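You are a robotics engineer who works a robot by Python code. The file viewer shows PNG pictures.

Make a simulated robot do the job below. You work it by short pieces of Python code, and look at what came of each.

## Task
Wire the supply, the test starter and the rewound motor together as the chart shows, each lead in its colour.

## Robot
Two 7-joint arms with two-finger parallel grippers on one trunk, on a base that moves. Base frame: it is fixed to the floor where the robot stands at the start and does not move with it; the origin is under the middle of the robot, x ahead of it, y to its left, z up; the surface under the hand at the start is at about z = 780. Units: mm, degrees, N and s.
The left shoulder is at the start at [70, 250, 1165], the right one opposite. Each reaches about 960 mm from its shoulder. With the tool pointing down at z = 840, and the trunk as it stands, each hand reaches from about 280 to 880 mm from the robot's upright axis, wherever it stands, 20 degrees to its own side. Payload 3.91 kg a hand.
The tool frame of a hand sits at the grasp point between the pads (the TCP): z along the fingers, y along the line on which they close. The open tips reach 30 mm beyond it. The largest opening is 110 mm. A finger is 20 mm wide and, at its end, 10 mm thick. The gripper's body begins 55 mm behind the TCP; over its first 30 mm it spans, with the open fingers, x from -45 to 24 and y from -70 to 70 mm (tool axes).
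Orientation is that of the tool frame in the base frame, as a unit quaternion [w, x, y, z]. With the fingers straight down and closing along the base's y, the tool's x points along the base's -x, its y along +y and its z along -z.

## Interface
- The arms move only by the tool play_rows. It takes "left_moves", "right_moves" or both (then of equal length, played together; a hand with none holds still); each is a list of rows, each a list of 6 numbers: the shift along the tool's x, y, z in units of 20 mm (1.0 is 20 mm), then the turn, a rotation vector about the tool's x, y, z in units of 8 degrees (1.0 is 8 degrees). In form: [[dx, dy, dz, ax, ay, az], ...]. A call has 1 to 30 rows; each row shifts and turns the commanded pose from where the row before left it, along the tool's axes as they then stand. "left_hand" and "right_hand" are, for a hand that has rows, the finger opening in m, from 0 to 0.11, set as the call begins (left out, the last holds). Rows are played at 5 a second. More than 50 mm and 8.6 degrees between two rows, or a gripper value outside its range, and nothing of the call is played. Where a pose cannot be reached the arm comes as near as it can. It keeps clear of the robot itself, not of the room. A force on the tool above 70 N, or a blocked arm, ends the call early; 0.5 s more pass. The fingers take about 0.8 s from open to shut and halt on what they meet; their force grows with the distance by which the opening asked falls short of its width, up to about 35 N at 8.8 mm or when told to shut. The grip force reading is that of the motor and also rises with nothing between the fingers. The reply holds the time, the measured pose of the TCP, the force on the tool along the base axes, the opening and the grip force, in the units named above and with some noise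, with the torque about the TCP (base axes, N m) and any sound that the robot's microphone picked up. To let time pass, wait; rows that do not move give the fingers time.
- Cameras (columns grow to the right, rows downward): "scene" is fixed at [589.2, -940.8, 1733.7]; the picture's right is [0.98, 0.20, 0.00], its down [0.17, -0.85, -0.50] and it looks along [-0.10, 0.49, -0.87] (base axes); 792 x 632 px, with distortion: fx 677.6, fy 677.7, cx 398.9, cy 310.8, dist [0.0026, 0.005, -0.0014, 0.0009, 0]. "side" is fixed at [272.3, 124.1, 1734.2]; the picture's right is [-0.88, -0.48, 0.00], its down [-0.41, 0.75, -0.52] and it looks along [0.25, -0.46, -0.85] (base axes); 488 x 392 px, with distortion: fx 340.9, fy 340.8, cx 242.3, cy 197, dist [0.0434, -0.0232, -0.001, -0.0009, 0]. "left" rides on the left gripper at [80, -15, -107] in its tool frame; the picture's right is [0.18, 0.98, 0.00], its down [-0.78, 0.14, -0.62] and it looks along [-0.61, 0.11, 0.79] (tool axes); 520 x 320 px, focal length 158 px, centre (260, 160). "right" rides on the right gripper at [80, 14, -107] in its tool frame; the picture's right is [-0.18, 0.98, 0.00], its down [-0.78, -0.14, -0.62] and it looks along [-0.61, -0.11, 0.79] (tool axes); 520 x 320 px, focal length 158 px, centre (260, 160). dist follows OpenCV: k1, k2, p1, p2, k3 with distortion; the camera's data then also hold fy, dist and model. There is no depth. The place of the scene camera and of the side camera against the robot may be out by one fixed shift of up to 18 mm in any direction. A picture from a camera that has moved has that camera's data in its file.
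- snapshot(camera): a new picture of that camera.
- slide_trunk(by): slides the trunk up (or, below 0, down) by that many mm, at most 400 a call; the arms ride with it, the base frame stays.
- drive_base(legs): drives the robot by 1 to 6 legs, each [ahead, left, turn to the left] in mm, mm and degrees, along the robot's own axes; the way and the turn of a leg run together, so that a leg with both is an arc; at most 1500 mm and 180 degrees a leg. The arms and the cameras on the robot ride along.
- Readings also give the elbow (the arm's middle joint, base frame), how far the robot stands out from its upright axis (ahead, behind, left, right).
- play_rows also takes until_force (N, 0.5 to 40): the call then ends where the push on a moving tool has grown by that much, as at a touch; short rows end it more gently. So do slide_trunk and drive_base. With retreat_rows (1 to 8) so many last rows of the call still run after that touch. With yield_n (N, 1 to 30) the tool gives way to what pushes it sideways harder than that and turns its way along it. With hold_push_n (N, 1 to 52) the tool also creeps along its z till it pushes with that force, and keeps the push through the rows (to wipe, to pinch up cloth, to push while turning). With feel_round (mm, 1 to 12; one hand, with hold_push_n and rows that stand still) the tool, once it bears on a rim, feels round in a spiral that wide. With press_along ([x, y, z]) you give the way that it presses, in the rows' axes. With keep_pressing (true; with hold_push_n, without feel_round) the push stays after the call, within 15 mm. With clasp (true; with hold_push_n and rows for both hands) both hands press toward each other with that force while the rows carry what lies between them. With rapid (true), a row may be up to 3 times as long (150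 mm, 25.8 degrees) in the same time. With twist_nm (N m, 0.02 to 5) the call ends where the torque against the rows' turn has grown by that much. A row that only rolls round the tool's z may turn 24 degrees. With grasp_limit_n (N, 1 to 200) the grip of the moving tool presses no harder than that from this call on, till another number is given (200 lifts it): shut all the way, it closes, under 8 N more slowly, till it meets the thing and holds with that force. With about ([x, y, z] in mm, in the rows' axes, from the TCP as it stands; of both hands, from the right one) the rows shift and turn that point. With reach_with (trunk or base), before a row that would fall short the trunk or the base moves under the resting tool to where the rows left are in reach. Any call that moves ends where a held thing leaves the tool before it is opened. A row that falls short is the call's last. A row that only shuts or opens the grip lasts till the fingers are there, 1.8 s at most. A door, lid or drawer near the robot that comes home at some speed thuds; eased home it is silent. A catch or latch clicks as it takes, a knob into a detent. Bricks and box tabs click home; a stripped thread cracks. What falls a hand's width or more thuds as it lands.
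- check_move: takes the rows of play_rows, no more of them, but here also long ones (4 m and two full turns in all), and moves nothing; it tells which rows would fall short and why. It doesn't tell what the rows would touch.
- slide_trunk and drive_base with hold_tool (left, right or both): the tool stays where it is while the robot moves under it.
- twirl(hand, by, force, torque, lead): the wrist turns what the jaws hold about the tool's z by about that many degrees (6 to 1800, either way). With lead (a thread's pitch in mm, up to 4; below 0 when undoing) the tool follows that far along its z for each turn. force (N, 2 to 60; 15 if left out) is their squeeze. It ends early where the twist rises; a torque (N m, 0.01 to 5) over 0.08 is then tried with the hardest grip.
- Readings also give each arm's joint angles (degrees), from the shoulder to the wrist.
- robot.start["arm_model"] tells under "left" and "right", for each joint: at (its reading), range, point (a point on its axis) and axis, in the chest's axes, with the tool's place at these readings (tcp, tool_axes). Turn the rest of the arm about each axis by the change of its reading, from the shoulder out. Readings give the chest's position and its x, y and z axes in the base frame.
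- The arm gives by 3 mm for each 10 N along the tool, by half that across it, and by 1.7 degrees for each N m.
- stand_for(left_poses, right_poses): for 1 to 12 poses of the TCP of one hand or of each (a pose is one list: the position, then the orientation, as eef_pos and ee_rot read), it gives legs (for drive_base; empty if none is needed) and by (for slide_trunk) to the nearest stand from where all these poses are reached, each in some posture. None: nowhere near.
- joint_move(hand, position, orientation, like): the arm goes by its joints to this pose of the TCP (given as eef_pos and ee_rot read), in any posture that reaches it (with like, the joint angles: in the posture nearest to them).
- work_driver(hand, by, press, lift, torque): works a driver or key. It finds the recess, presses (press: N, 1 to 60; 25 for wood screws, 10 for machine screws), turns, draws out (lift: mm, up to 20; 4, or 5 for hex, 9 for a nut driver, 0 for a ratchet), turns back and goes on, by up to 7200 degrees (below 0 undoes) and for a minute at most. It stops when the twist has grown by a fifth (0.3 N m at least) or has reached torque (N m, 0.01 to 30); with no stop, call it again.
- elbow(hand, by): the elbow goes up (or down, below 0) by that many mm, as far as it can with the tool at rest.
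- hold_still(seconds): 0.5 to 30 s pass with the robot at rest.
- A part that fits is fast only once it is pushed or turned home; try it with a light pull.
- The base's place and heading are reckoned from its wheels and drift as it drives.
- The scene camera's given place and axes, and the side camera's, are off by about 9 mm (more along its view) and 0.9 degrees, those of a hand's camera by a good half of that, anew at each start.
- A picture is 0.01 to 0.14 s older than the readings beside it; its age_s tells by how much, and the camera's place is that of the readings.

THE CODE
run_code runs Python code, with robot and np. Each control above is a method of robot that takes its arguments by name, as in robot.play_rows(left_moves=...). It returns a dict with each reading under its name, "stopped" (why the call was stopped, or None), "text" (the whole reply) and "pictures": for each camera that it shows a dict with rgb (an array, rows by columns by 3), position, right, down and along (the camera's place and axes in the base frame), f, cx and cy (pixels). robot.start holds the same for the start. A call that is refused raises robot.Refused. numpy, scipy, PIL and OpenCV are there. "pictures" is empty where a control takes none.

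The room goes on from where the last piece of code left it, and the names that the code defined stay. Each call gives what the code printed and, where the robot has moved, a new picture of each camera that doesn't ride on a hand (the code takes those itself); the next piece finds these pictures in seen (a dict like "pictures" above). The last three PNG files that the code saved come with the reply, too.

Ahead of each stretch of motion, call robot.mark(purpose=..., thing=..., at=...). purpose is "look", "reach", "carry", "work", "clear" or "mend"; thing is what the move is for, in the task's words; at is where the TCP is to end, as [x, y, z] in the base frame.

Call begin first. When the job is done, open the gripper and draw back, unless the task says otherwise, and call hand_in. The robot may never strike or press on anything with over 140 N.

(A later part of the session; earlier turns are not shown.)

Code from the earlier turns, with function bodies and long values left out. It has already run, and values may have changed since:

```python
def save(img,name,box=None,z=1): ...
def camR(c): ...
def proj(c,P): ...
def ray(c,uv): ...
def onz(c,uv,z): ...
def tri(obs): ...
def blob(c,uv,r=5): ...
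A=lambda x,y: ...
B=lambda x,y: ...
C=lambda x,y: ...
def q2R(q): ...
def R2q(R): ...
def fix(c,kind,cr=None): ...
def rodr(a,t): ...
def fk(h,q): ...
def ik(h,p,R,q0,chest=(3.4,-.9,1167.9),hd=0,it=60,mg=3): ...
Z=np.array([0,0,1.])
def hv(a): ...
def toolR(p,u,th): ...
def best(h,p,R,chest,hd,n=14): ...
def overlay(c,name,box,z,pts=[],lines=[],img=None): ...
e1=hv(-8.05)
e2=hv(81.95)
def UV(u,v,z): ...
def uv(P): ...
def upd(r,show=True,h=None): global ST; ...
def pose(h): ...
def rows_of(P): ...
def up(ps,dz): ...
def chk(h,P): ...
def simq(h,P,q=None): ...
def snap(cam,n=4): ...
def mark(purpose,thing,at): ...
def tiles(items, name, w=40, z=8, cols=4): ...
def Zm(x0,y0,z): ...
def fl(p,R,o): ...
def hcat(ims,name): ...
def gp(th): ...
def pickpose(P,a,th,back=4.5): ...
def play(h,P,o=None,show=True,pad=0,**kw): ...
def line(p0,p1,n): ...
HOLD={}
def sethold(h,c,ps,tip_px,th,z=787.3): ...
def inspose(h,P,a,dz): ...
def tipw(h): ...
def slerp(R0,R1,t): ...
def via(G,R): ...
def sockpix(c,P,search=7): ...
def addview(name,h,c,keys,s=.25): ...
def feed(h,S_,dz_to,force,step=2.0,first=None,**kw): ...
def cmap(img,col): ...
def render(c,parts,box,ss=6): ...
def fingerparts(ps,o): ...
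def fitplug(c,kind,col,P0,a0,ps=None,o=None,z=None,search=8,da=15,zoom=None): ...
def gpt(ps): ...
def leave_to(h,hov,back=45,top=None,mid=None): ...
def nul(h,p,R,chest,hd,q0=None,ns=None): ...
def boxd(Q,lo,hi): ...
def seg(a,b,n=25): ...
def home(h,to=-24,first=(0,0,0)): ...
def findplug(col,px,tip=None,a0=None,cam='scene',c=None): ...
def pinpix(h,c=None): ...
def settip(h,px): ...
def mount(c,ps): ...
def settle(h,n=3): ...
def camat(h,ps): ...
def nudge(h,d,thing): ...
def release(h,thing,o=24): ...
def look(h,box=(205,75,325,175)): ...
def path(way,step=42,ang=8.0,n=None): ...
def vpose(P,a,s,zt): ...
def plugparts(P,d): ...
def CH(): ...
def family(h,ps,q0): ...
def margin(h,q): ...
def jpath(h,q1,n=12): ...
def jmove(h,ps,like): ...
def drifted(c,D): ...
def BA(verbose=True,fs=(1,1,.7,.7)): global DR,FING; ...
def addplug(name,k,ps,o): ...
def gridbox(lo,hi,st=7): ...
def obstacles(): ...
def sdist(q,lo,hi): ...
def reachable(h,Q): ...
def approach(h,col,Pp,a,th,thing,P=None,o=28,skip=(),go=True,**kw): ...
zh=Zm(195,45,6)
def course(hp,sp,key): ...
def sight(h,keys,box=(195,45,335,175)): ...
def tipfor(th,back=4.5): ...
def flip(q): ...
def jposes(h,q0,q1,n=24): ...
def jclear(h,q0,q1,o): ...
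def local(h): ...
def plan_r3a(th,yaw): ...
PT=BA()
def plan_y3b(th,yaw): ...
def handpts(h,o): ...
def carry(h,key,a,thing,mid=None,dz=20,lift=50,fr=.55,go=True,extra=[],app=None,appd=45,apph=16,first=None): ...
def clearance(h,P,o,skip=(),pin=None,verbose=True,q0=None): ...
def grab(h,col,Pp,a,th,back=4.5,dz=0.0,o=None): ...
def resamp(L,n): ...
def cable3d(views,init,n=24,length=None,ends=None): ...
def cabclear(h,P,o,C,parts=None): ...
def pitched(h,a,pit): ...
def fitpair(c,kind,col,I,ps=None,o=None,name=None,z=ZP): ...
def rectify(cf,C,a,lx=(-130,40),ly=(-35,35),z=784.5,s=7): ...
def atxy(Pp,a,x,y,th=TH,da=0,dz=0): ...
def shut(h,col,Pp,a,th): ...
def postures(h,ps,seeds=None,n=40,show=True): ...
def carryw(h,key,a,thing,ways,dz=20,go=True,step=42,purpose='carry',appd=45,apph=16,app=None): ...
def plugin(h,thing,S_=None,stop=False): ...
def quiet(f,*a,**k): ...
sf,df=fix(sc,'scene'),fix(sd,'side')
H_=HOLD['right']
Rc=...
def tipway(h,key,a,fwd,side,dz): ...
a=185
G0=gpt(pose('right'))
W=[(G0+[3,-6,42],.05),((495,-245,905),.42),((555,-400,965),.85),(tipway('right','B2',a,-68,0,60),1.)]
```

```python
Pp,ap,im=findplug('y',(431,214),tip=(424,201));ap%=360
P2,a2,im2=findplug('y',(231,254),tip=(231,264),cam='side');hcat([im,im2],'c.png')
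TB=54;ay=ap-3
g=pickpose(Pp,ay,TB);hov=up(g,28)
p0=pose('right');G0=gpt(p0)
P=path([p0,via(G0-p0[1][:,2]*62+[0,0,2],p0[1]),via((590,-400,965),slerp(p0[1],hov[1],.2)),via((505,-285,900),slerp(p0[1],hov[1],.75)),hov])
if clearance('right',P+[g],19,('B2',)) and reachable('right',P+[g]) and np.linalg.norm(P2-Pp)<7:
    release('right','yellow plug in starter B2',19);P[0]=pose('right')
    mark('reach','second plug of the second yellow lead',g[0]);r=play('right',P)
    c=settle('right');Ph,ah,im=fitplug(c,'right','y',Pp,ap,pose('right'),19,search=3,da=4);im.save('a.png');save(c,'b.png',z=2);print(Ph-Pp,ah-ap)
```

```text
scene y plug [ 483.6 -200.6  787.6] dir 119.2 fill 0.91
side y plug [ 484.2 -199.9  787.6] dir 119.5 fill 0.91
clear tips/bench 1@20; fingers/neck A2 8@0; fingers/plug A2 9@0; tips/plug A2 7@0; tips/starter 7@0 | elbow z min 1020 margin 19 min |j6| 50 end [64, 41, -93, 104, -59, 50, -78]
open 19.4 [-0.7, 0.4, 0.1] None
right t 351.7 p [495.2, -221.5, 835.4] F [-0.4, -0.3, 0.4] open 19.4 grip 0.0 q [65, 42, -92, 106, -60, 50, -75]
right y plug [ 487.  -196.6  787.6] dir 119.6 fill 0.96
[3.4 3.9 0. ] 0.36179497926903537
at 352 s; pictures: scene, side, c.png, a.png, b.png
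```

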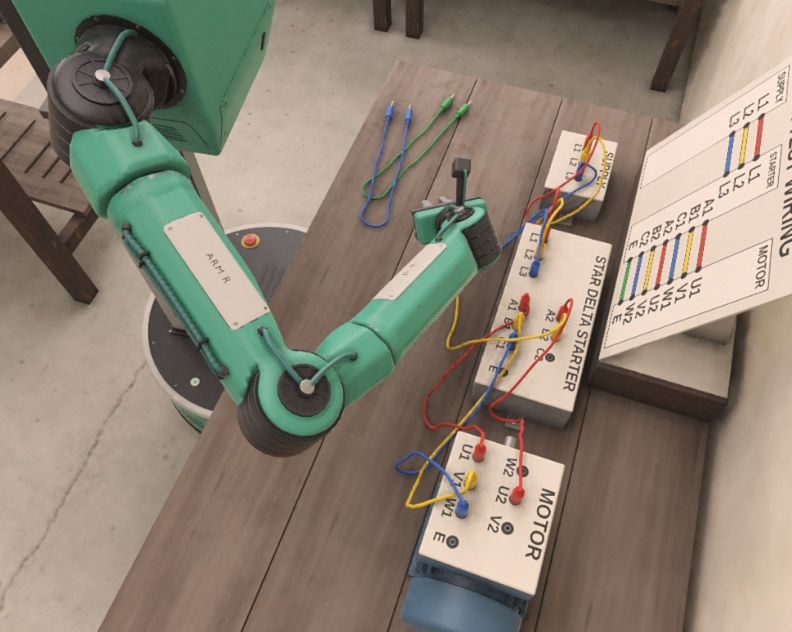

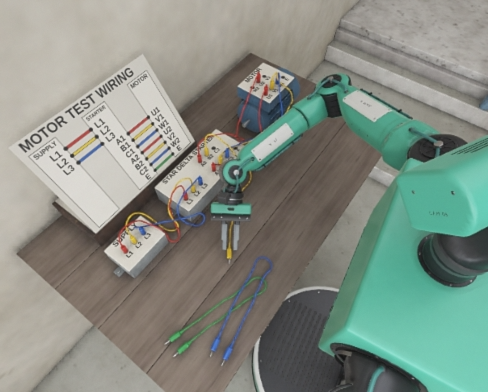

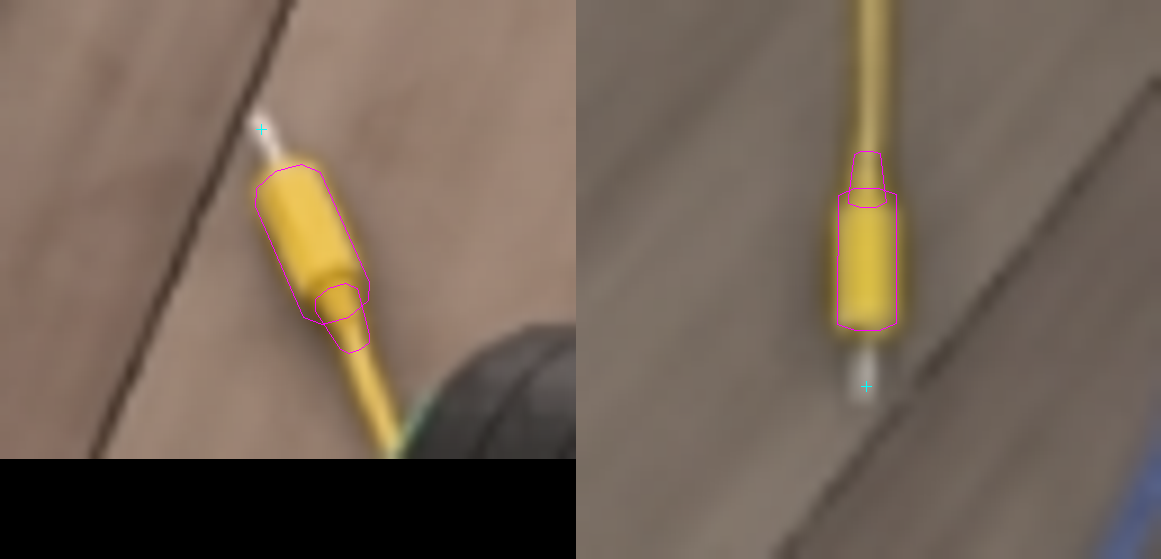

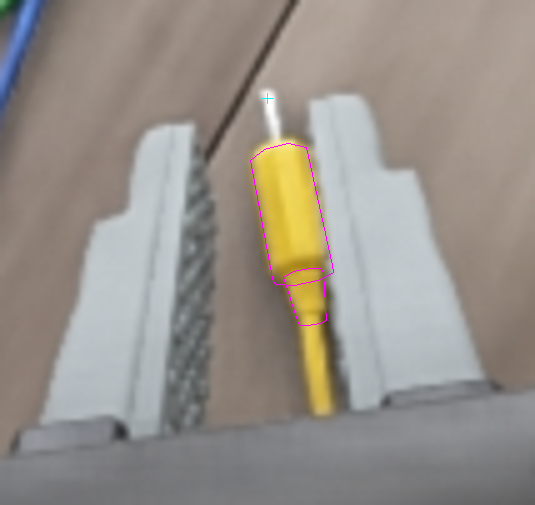

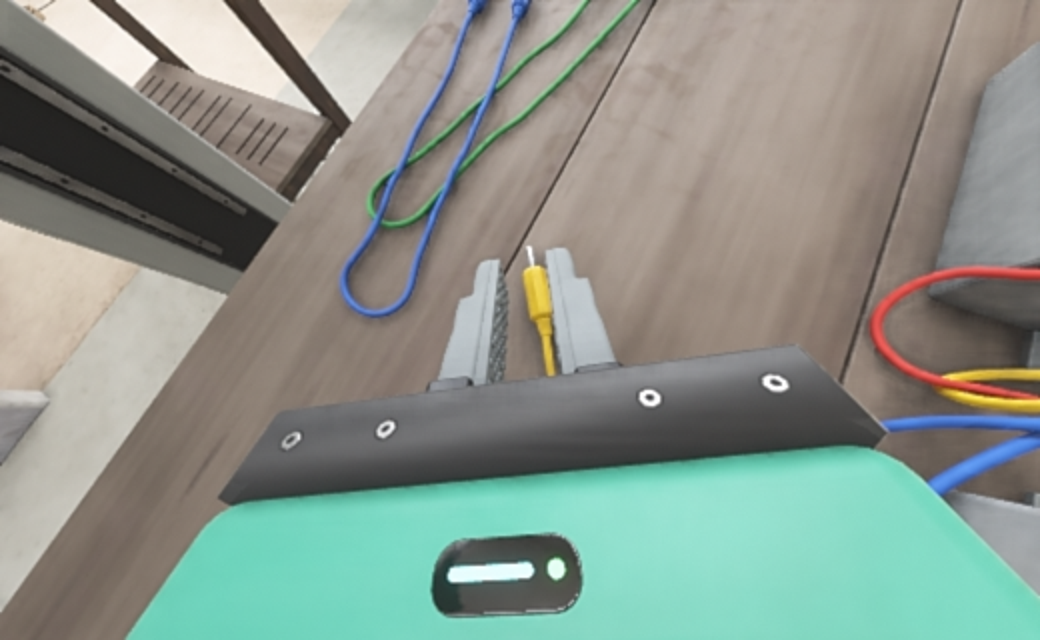

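```python
print(grab('right','y',Ph+hv(ah)*.8,ah-1,TB,back=4.5,dz=-0.2,o=27))
sc=snap('scene');sd=snap('side');sf,df=fix(sc,'scene'),fix(sd,'side')
hcat([overlay(sf,None,(390,280,600,590),3.6),overlay(df,None,(180,50,310,195),7.5)],'a.png')
H_=HOLD['right'];overlay(fix(H_['c'],'right'),'b.png',(245,100,280,140),14,pts=[tipw('right')])
```

```text
F [-0.5, 1.3, 0.0]
open 12.3 F [-0.6, -0.32, 1.5] aim err [-0.6 -0.3 -0.8] z [-2.2 -2.3 -0.8]
right y plug [ 485.9 -197.2  788.6] dir 119.0 fill 0.95
tip in tool [16.  -0.9 53.5] dir off 0.37107533835073525
True
at 354 s; pictures: scene, side, c.png, a.png, b.png
```

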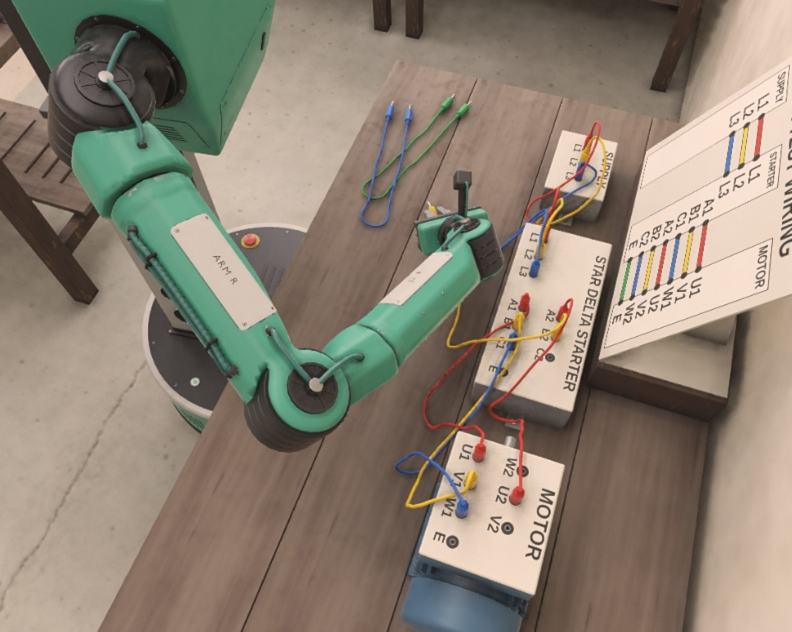

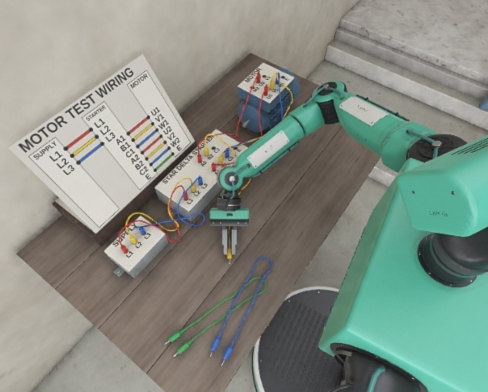

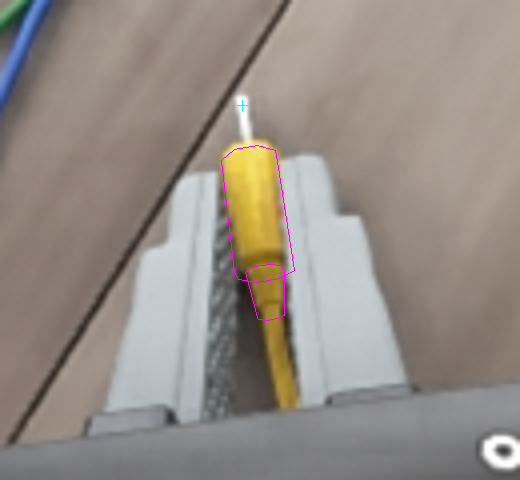

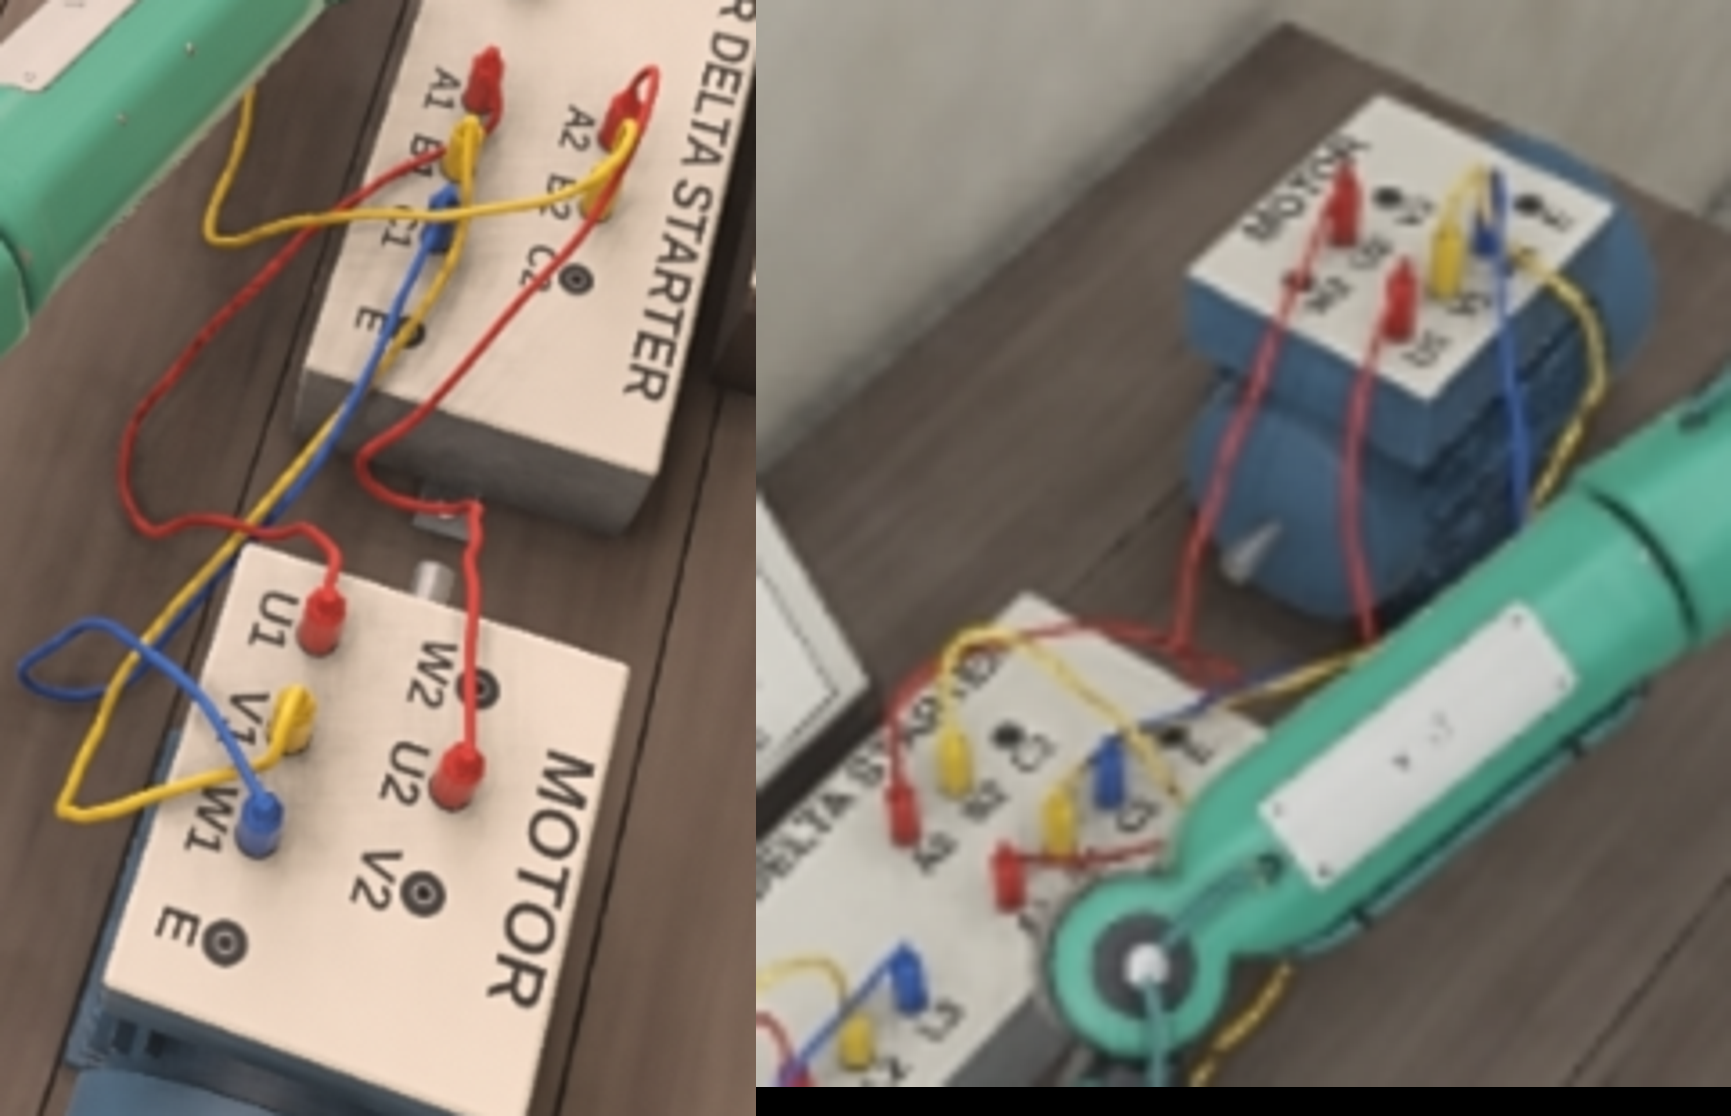

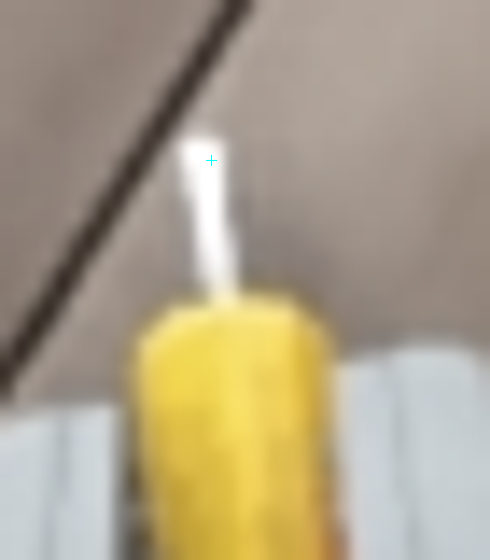

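```python
settip('right',(259.2,110.3));H_['tip'][1]=-.3
a=172;G0=gpt(pose('right'))
W=[(G0+[4,-8,45],.04),((545,-350,990),.45),((640,-560,1100),.85),((662,-700,1085),1.)]
if carryw('right','V2',a,'second yellow lead to motor V2',W,dz=15,appd=8,apph=28,app=90):
    sight('right',['V2','W2','mE'])
```

```text
tip [16.5 -0.6 54.2]
clear plug/bench 7@0; body/bench 16@0; fingers/bench 12@0; plug/motor 15@21; tips/neck U2 13@20 | elbow z min 1017 margin 22 min |j6| 52 end [96, 85, -95, 103, -106, 59, -150]
21 rows
right t 358.4 p [640.4, -744.6, 1025.4] F [-0.1, 0.2, 0.7] open 12.2 grip 35.2 q [91, 85, -89, 104, -108, 59, -149]
V2 shift [0.8 1.5] contrast 114 r 6.7 sd 0.14
W2 shift [0.5 1.8] contrast 138 r 6.8 sd 0.10
mE shift [1.8 2.1] contrast 155 r 7.0 sd 0.05
pin px [258.2 110.6] tip in tool [16.4 -1.7 54. ] cost 39.6
pin fit taken
tip-socket [ 1.8 -0.4 18.9] drift [1.8 1.  0.7]
at 358 s; pictures: scene, side, a.png, b.png
```

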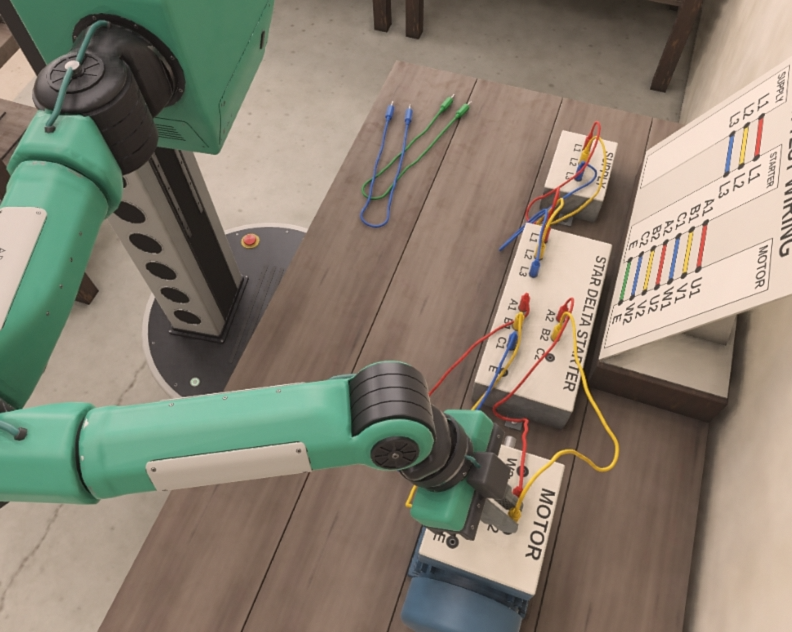

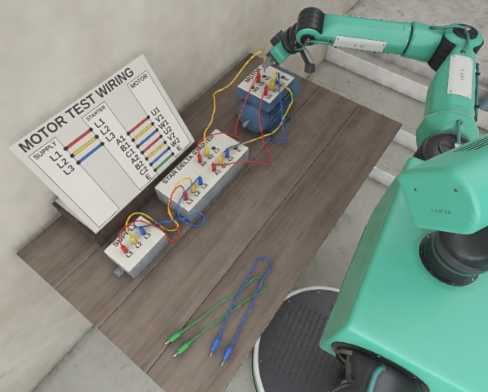

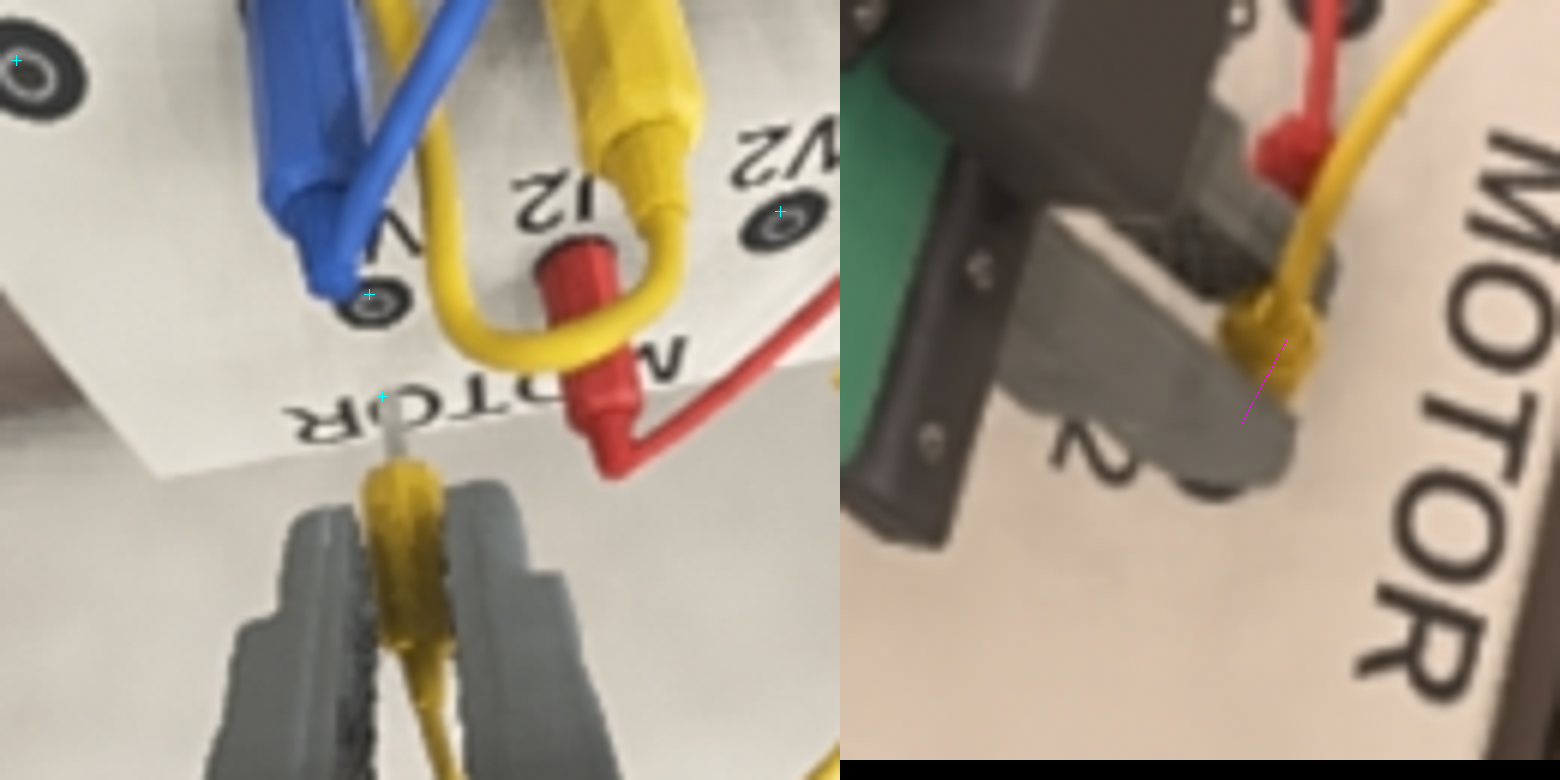

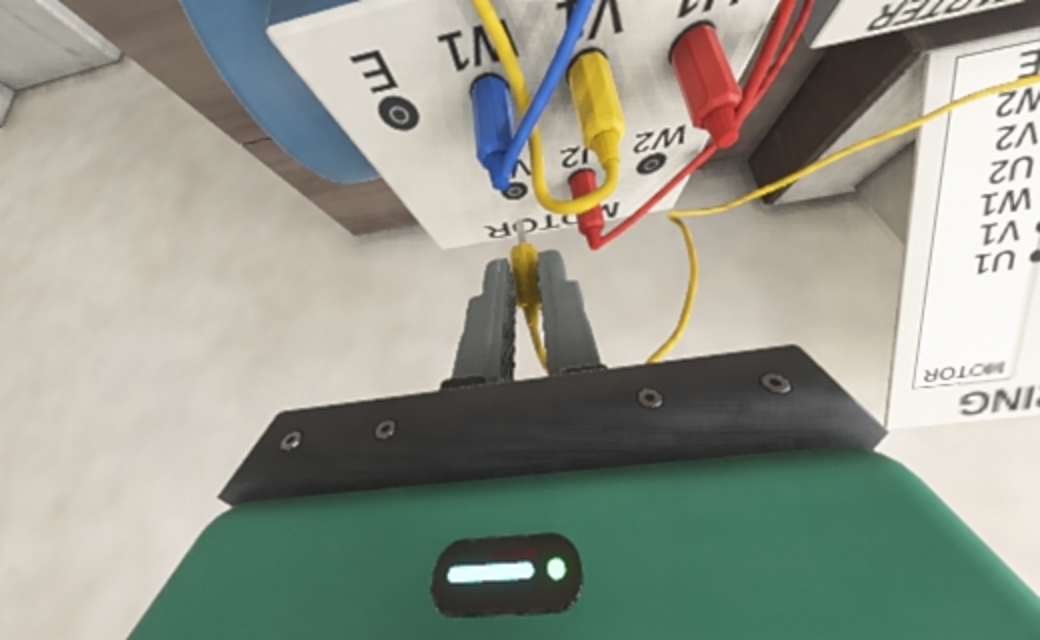

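```python
settip('right',zh(389,395));H_=HOLD['right'];H_['tip']=(H_['tip']+H_['tip0'])/2;print(H_['tip'])
print(plugin('right','yellow plug into motor V2'));look('right')
```

```text
tip [16.5 -0.5 54.1]
[16.5 -0.4 54.1]
socket offset [1.4 0.3 0.8] res 0.52
above [-0.6 -0.2  5. ] [-2.1 -2.7  3.7] side shift [ 0.4  0.9 -0.1]
tip-socket [-1.7 -1.2 -8.3]
F [-2.7 -1.1  2.6] None
tip-socket [ -2.2  -2.7 -15. ]
F [-0.9, -0.4, 17.5] heard snap None
pull [-0.82, 0.18, 2.41] tip-socket [ -2.4  -2.1 -15. ] heard None
True
at 363 s; pictures: scene, side, a.png
```

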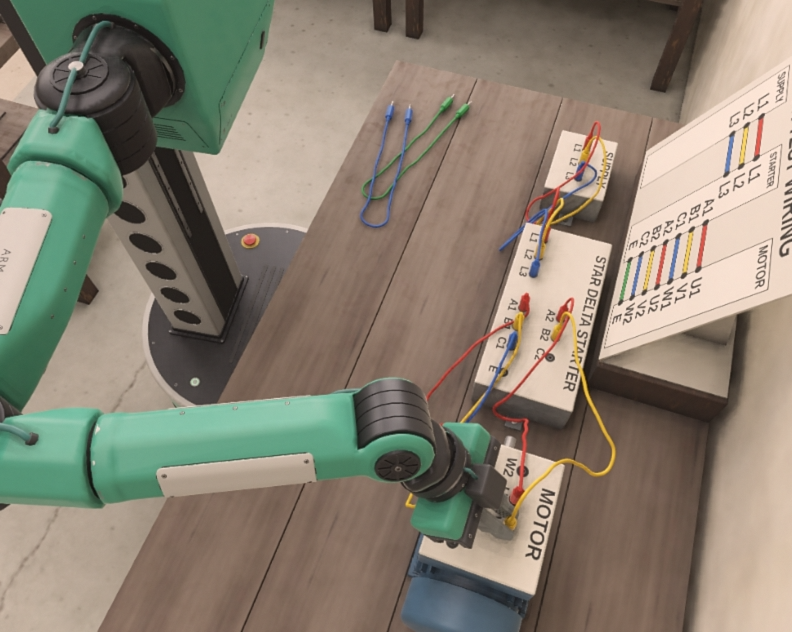

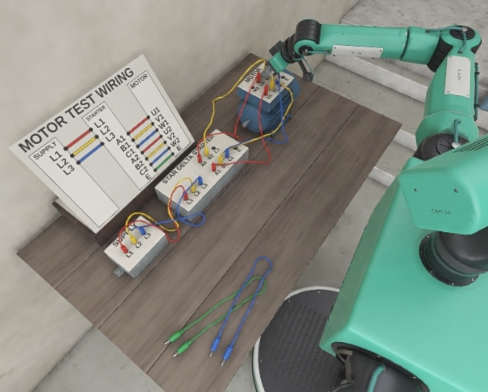

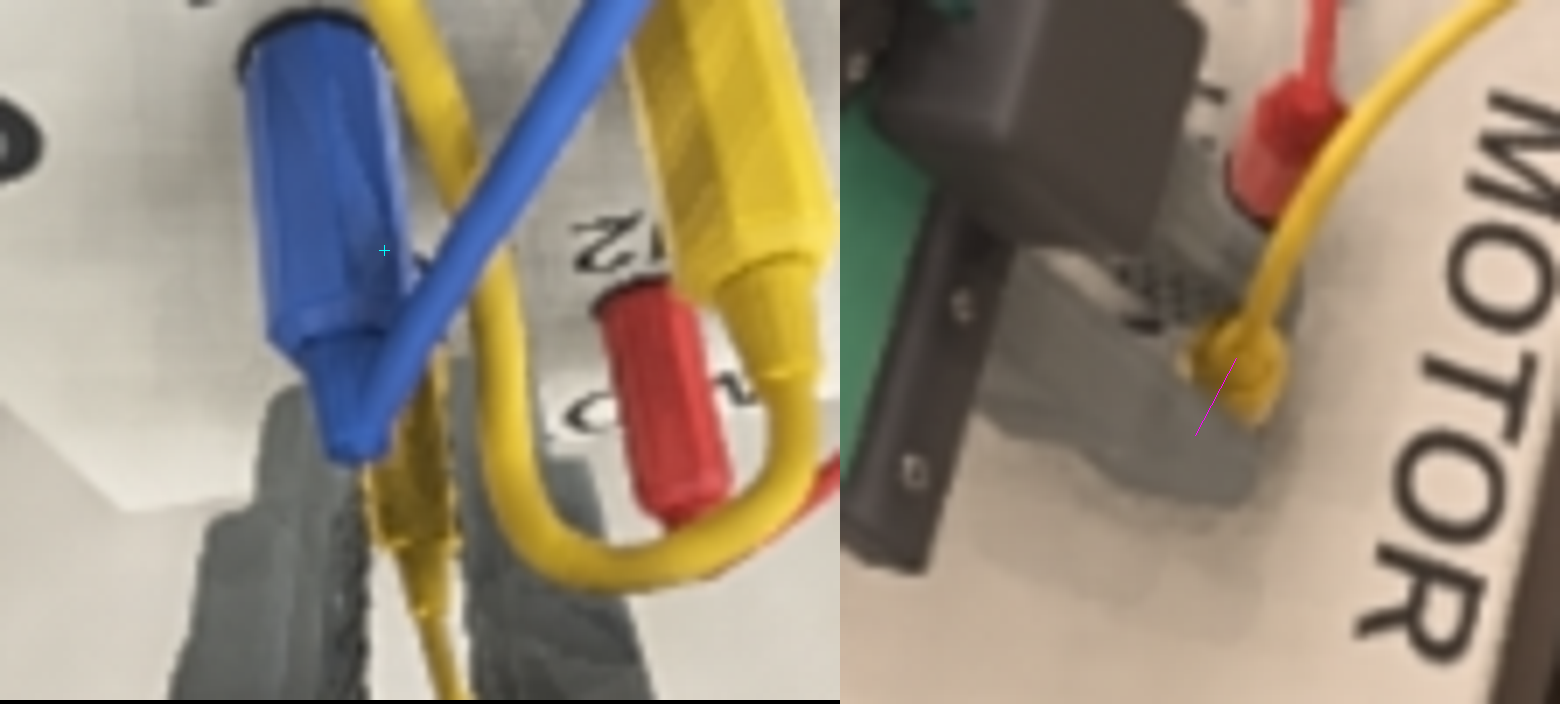

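```python
Pp,ap,im=findplug('b',(408,116),tip=(410,105));ap%=360
P2,a2,im2=findplug('b',(215,343),tip=(211,355),cam='side');hcat([im,im2],'c.png')
Pp=(Pp+P2)/2;TB=54;ay=ap-1
g=pickpose(Pp,ay,TB);hov=up(g,28)
p0=pose('right');G0=gpt(p0)
P=path([p0,via(G0-p0[1][:,2]*70+[0,-1,2],p0[1]),via((555,-600,1065),slerp(p0[1],hov[1],.15)),via((490,-330,1000),slerp(p0[1],hov[1],.55)),via((412,-60,885),slerp(p0[1],hov[1],.93)),hov]);print(len(P))
if clearance('right',P+[g],18,('V2',)) and reachable('right',P+[g]) and np.linalg.norm(P2-Pp)<5:
    release('right','yellow plug in motor V2',18);P[0]=pose('right')
    mark('reach','plug of the second blue lead',g[0]);r=play('right',P)
    c=settle('right');Ph,ah,im=fitplug(c,'right','b',Pp,ap,pose('right'),18,search=3,da=4);im.save('a.png');save(c,'b.png',z=2);print(Ph-Pp,ah-ap)
```

```text
scene b plug [395.7  28.9 787.6] dir 95.4 fill 0.86
side b plug [395.4  32.3 787.6] dir 95.2 fill 0.98
26
clear fingers/neck U2 2@0; tips/bench 1@26; fingers/plug U2 7@0; tips/plug U2 8@0; body/bench 17@26 | elbow z min 930 margin 13 min |j6| 36 end [53, 15, -93, 110, -130, 36, 2]
open 17.8 [0.2, 0.3, -0.5] None
right t 369.8 p [397.6, 6.1, 835.6] F [-0.5, -0.2, 0.1] open 17.8 grip 0.2 q [53, 15, -91, 113, -129, 40, 3]
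right b plug [395.3  32.8 787.6] dir 94.8 fill 0.98
[-0.3  2.2  0. ] -0.5919054022323849
at 370 s; pictures: scene, side, c.png, a.png, b.png
```

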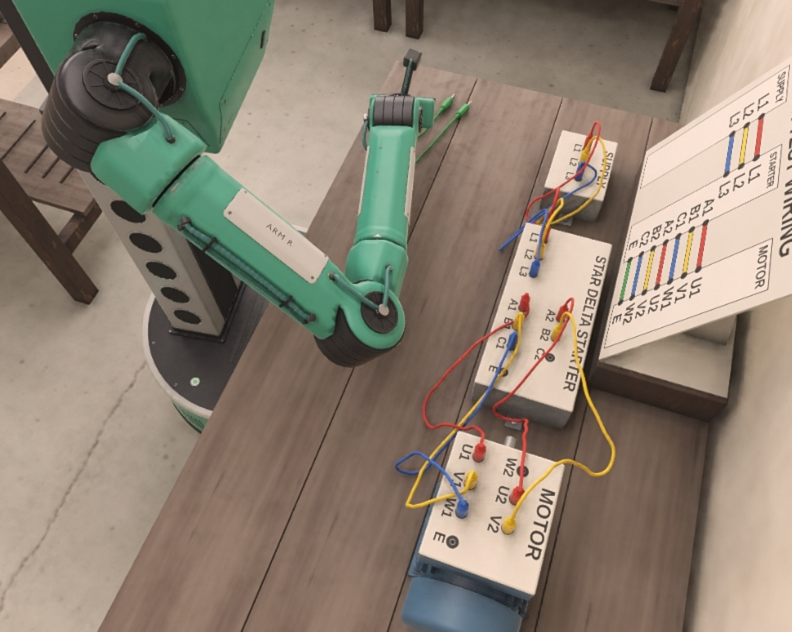

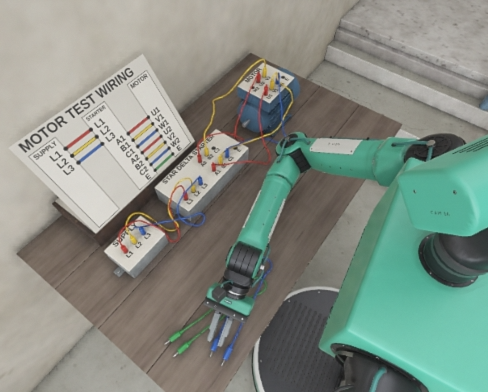

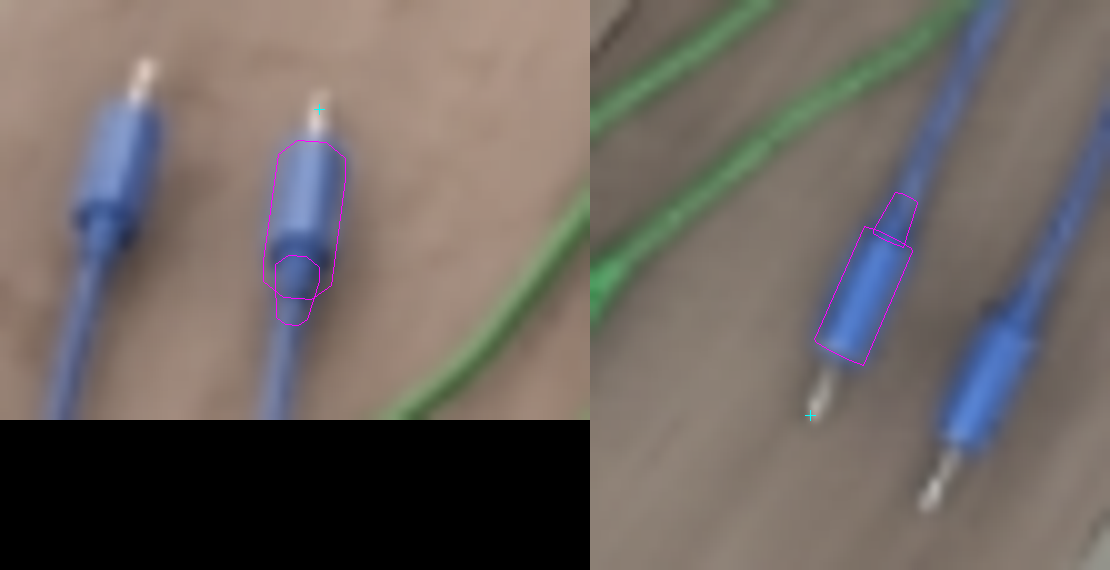

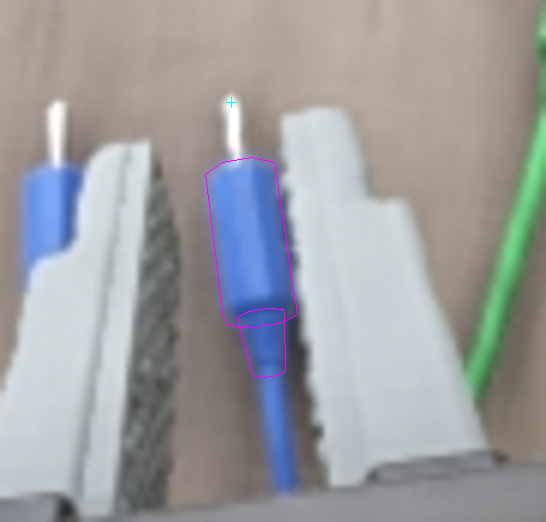

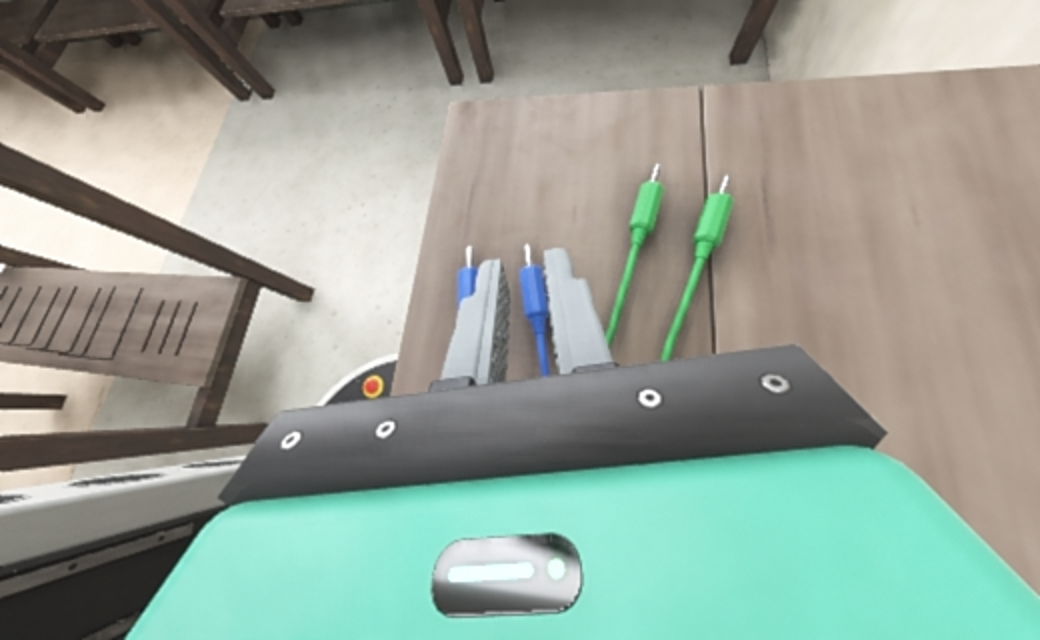

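```python
print(grab('right','b',Ph+hv(ah)*.4,ah,TB,back=4.5,dz=-0.2,o=25))
sc=snap('scene');sd=snap('side');sf,df=fix(sc,'scene'),fix(sd,'side')
hcat([overlay(sf,None,(470,280,620,450),6),overlay(df,None,(180,95,280,185),9)],'a.png')
H_=HOLD['right']
```

```text
F [0.9, 0.4, -0.1]
open 11.6 F [0.08, -0.17, 0.09] aim err [ 1.3 -0.6  0.1] z [-0.1  0.3  0.1]
right b plug [395.6  32.3 787.6] dir 94.2 fill 0.99
tip in tool [15.  -0.3 54.9] dir off -0.6101283291930315
True
at 372 s; pictures: scene, side, c.png, a.png
```

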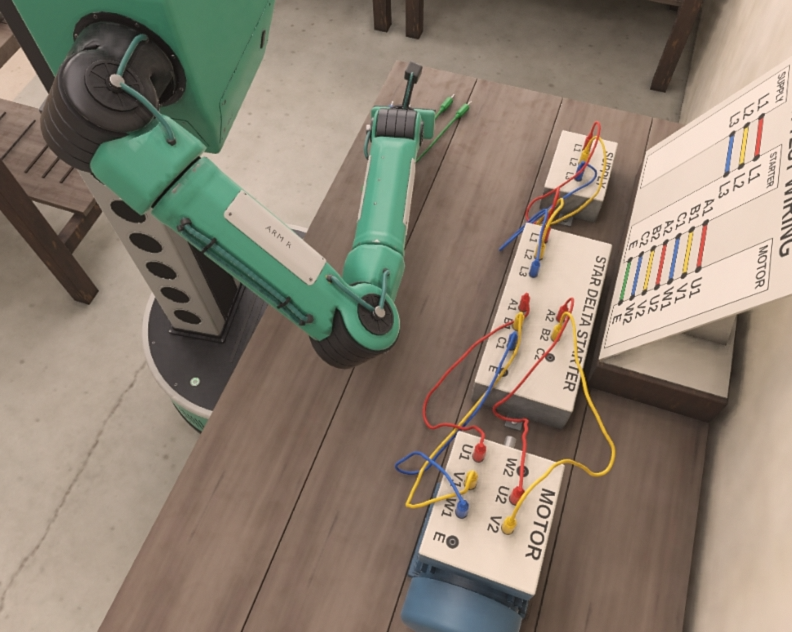

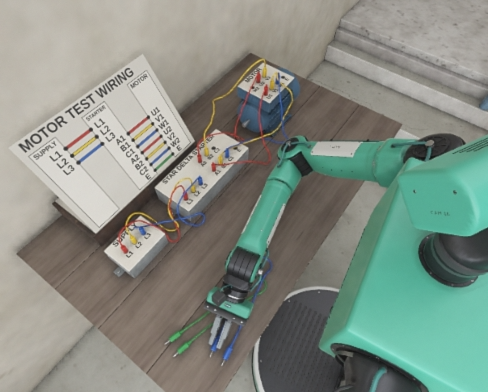

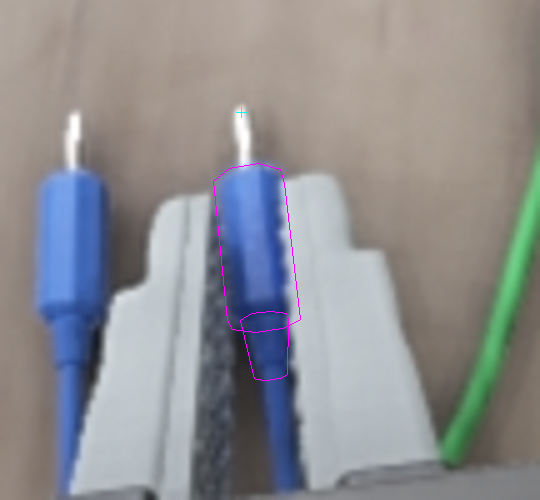

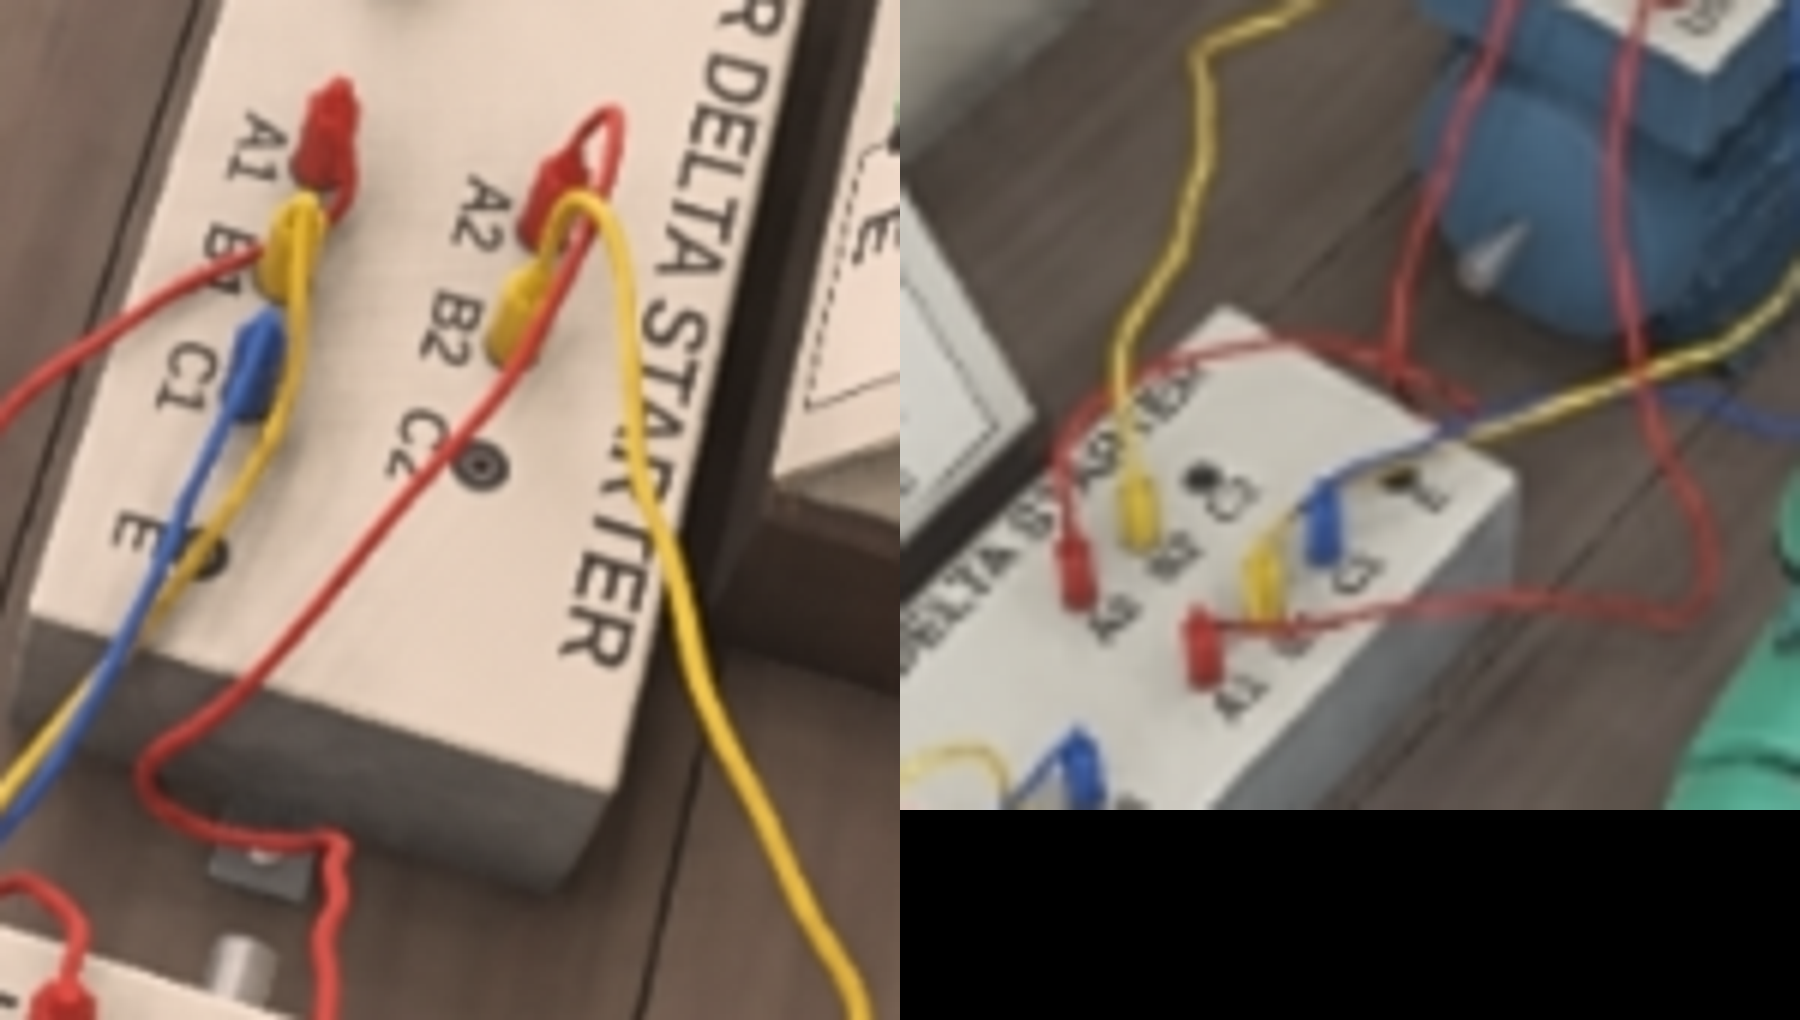

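```python
a=184;G0=gpt(pose('right'))
W=[(G0+[2,-6,48],.03),((445,-115,990),.3),((535,-335,1035),.72),(tipway('right','C2',a,-70,0,64),1.)]
if carryw('right','C2',a,'second blue lead to starter C2',W,dz=14,appd=30,apph=12):
    sight('right',['C2','E'])
```

```text
clear plug/bench 6@0; plug/neck C1 10@20; body/bench 17@0; plug/plug C1 12@20; fingers/bench 13@0 | elbow z min 926 margin 12 min |j6| 36 end [85, 59, -99, 112, -129, 58, -118]
23 rows
right t 377.0 p [675.5, -476.3, 917.1] F [-0.3, -0.4, 0.7] open 11.6 grip 35.2 q [86, 60, -100, 114, -130, 58, -117]
C2 shift [ 1.1 -0.1] contrast 115 r 6.7 sd 0.14
E shift [ 2.4 -0.3] contrast 74 r 6.9 sd 0.12
pin px [263.1 116.8] tip in tool [11.   2.3 49.4] cost 29.8
tip-socket [-4.1 -0.1 14.4] drift [0.1 3.8 0.3]
at 378 s; pictures: scene, side, a.png, b.png
```

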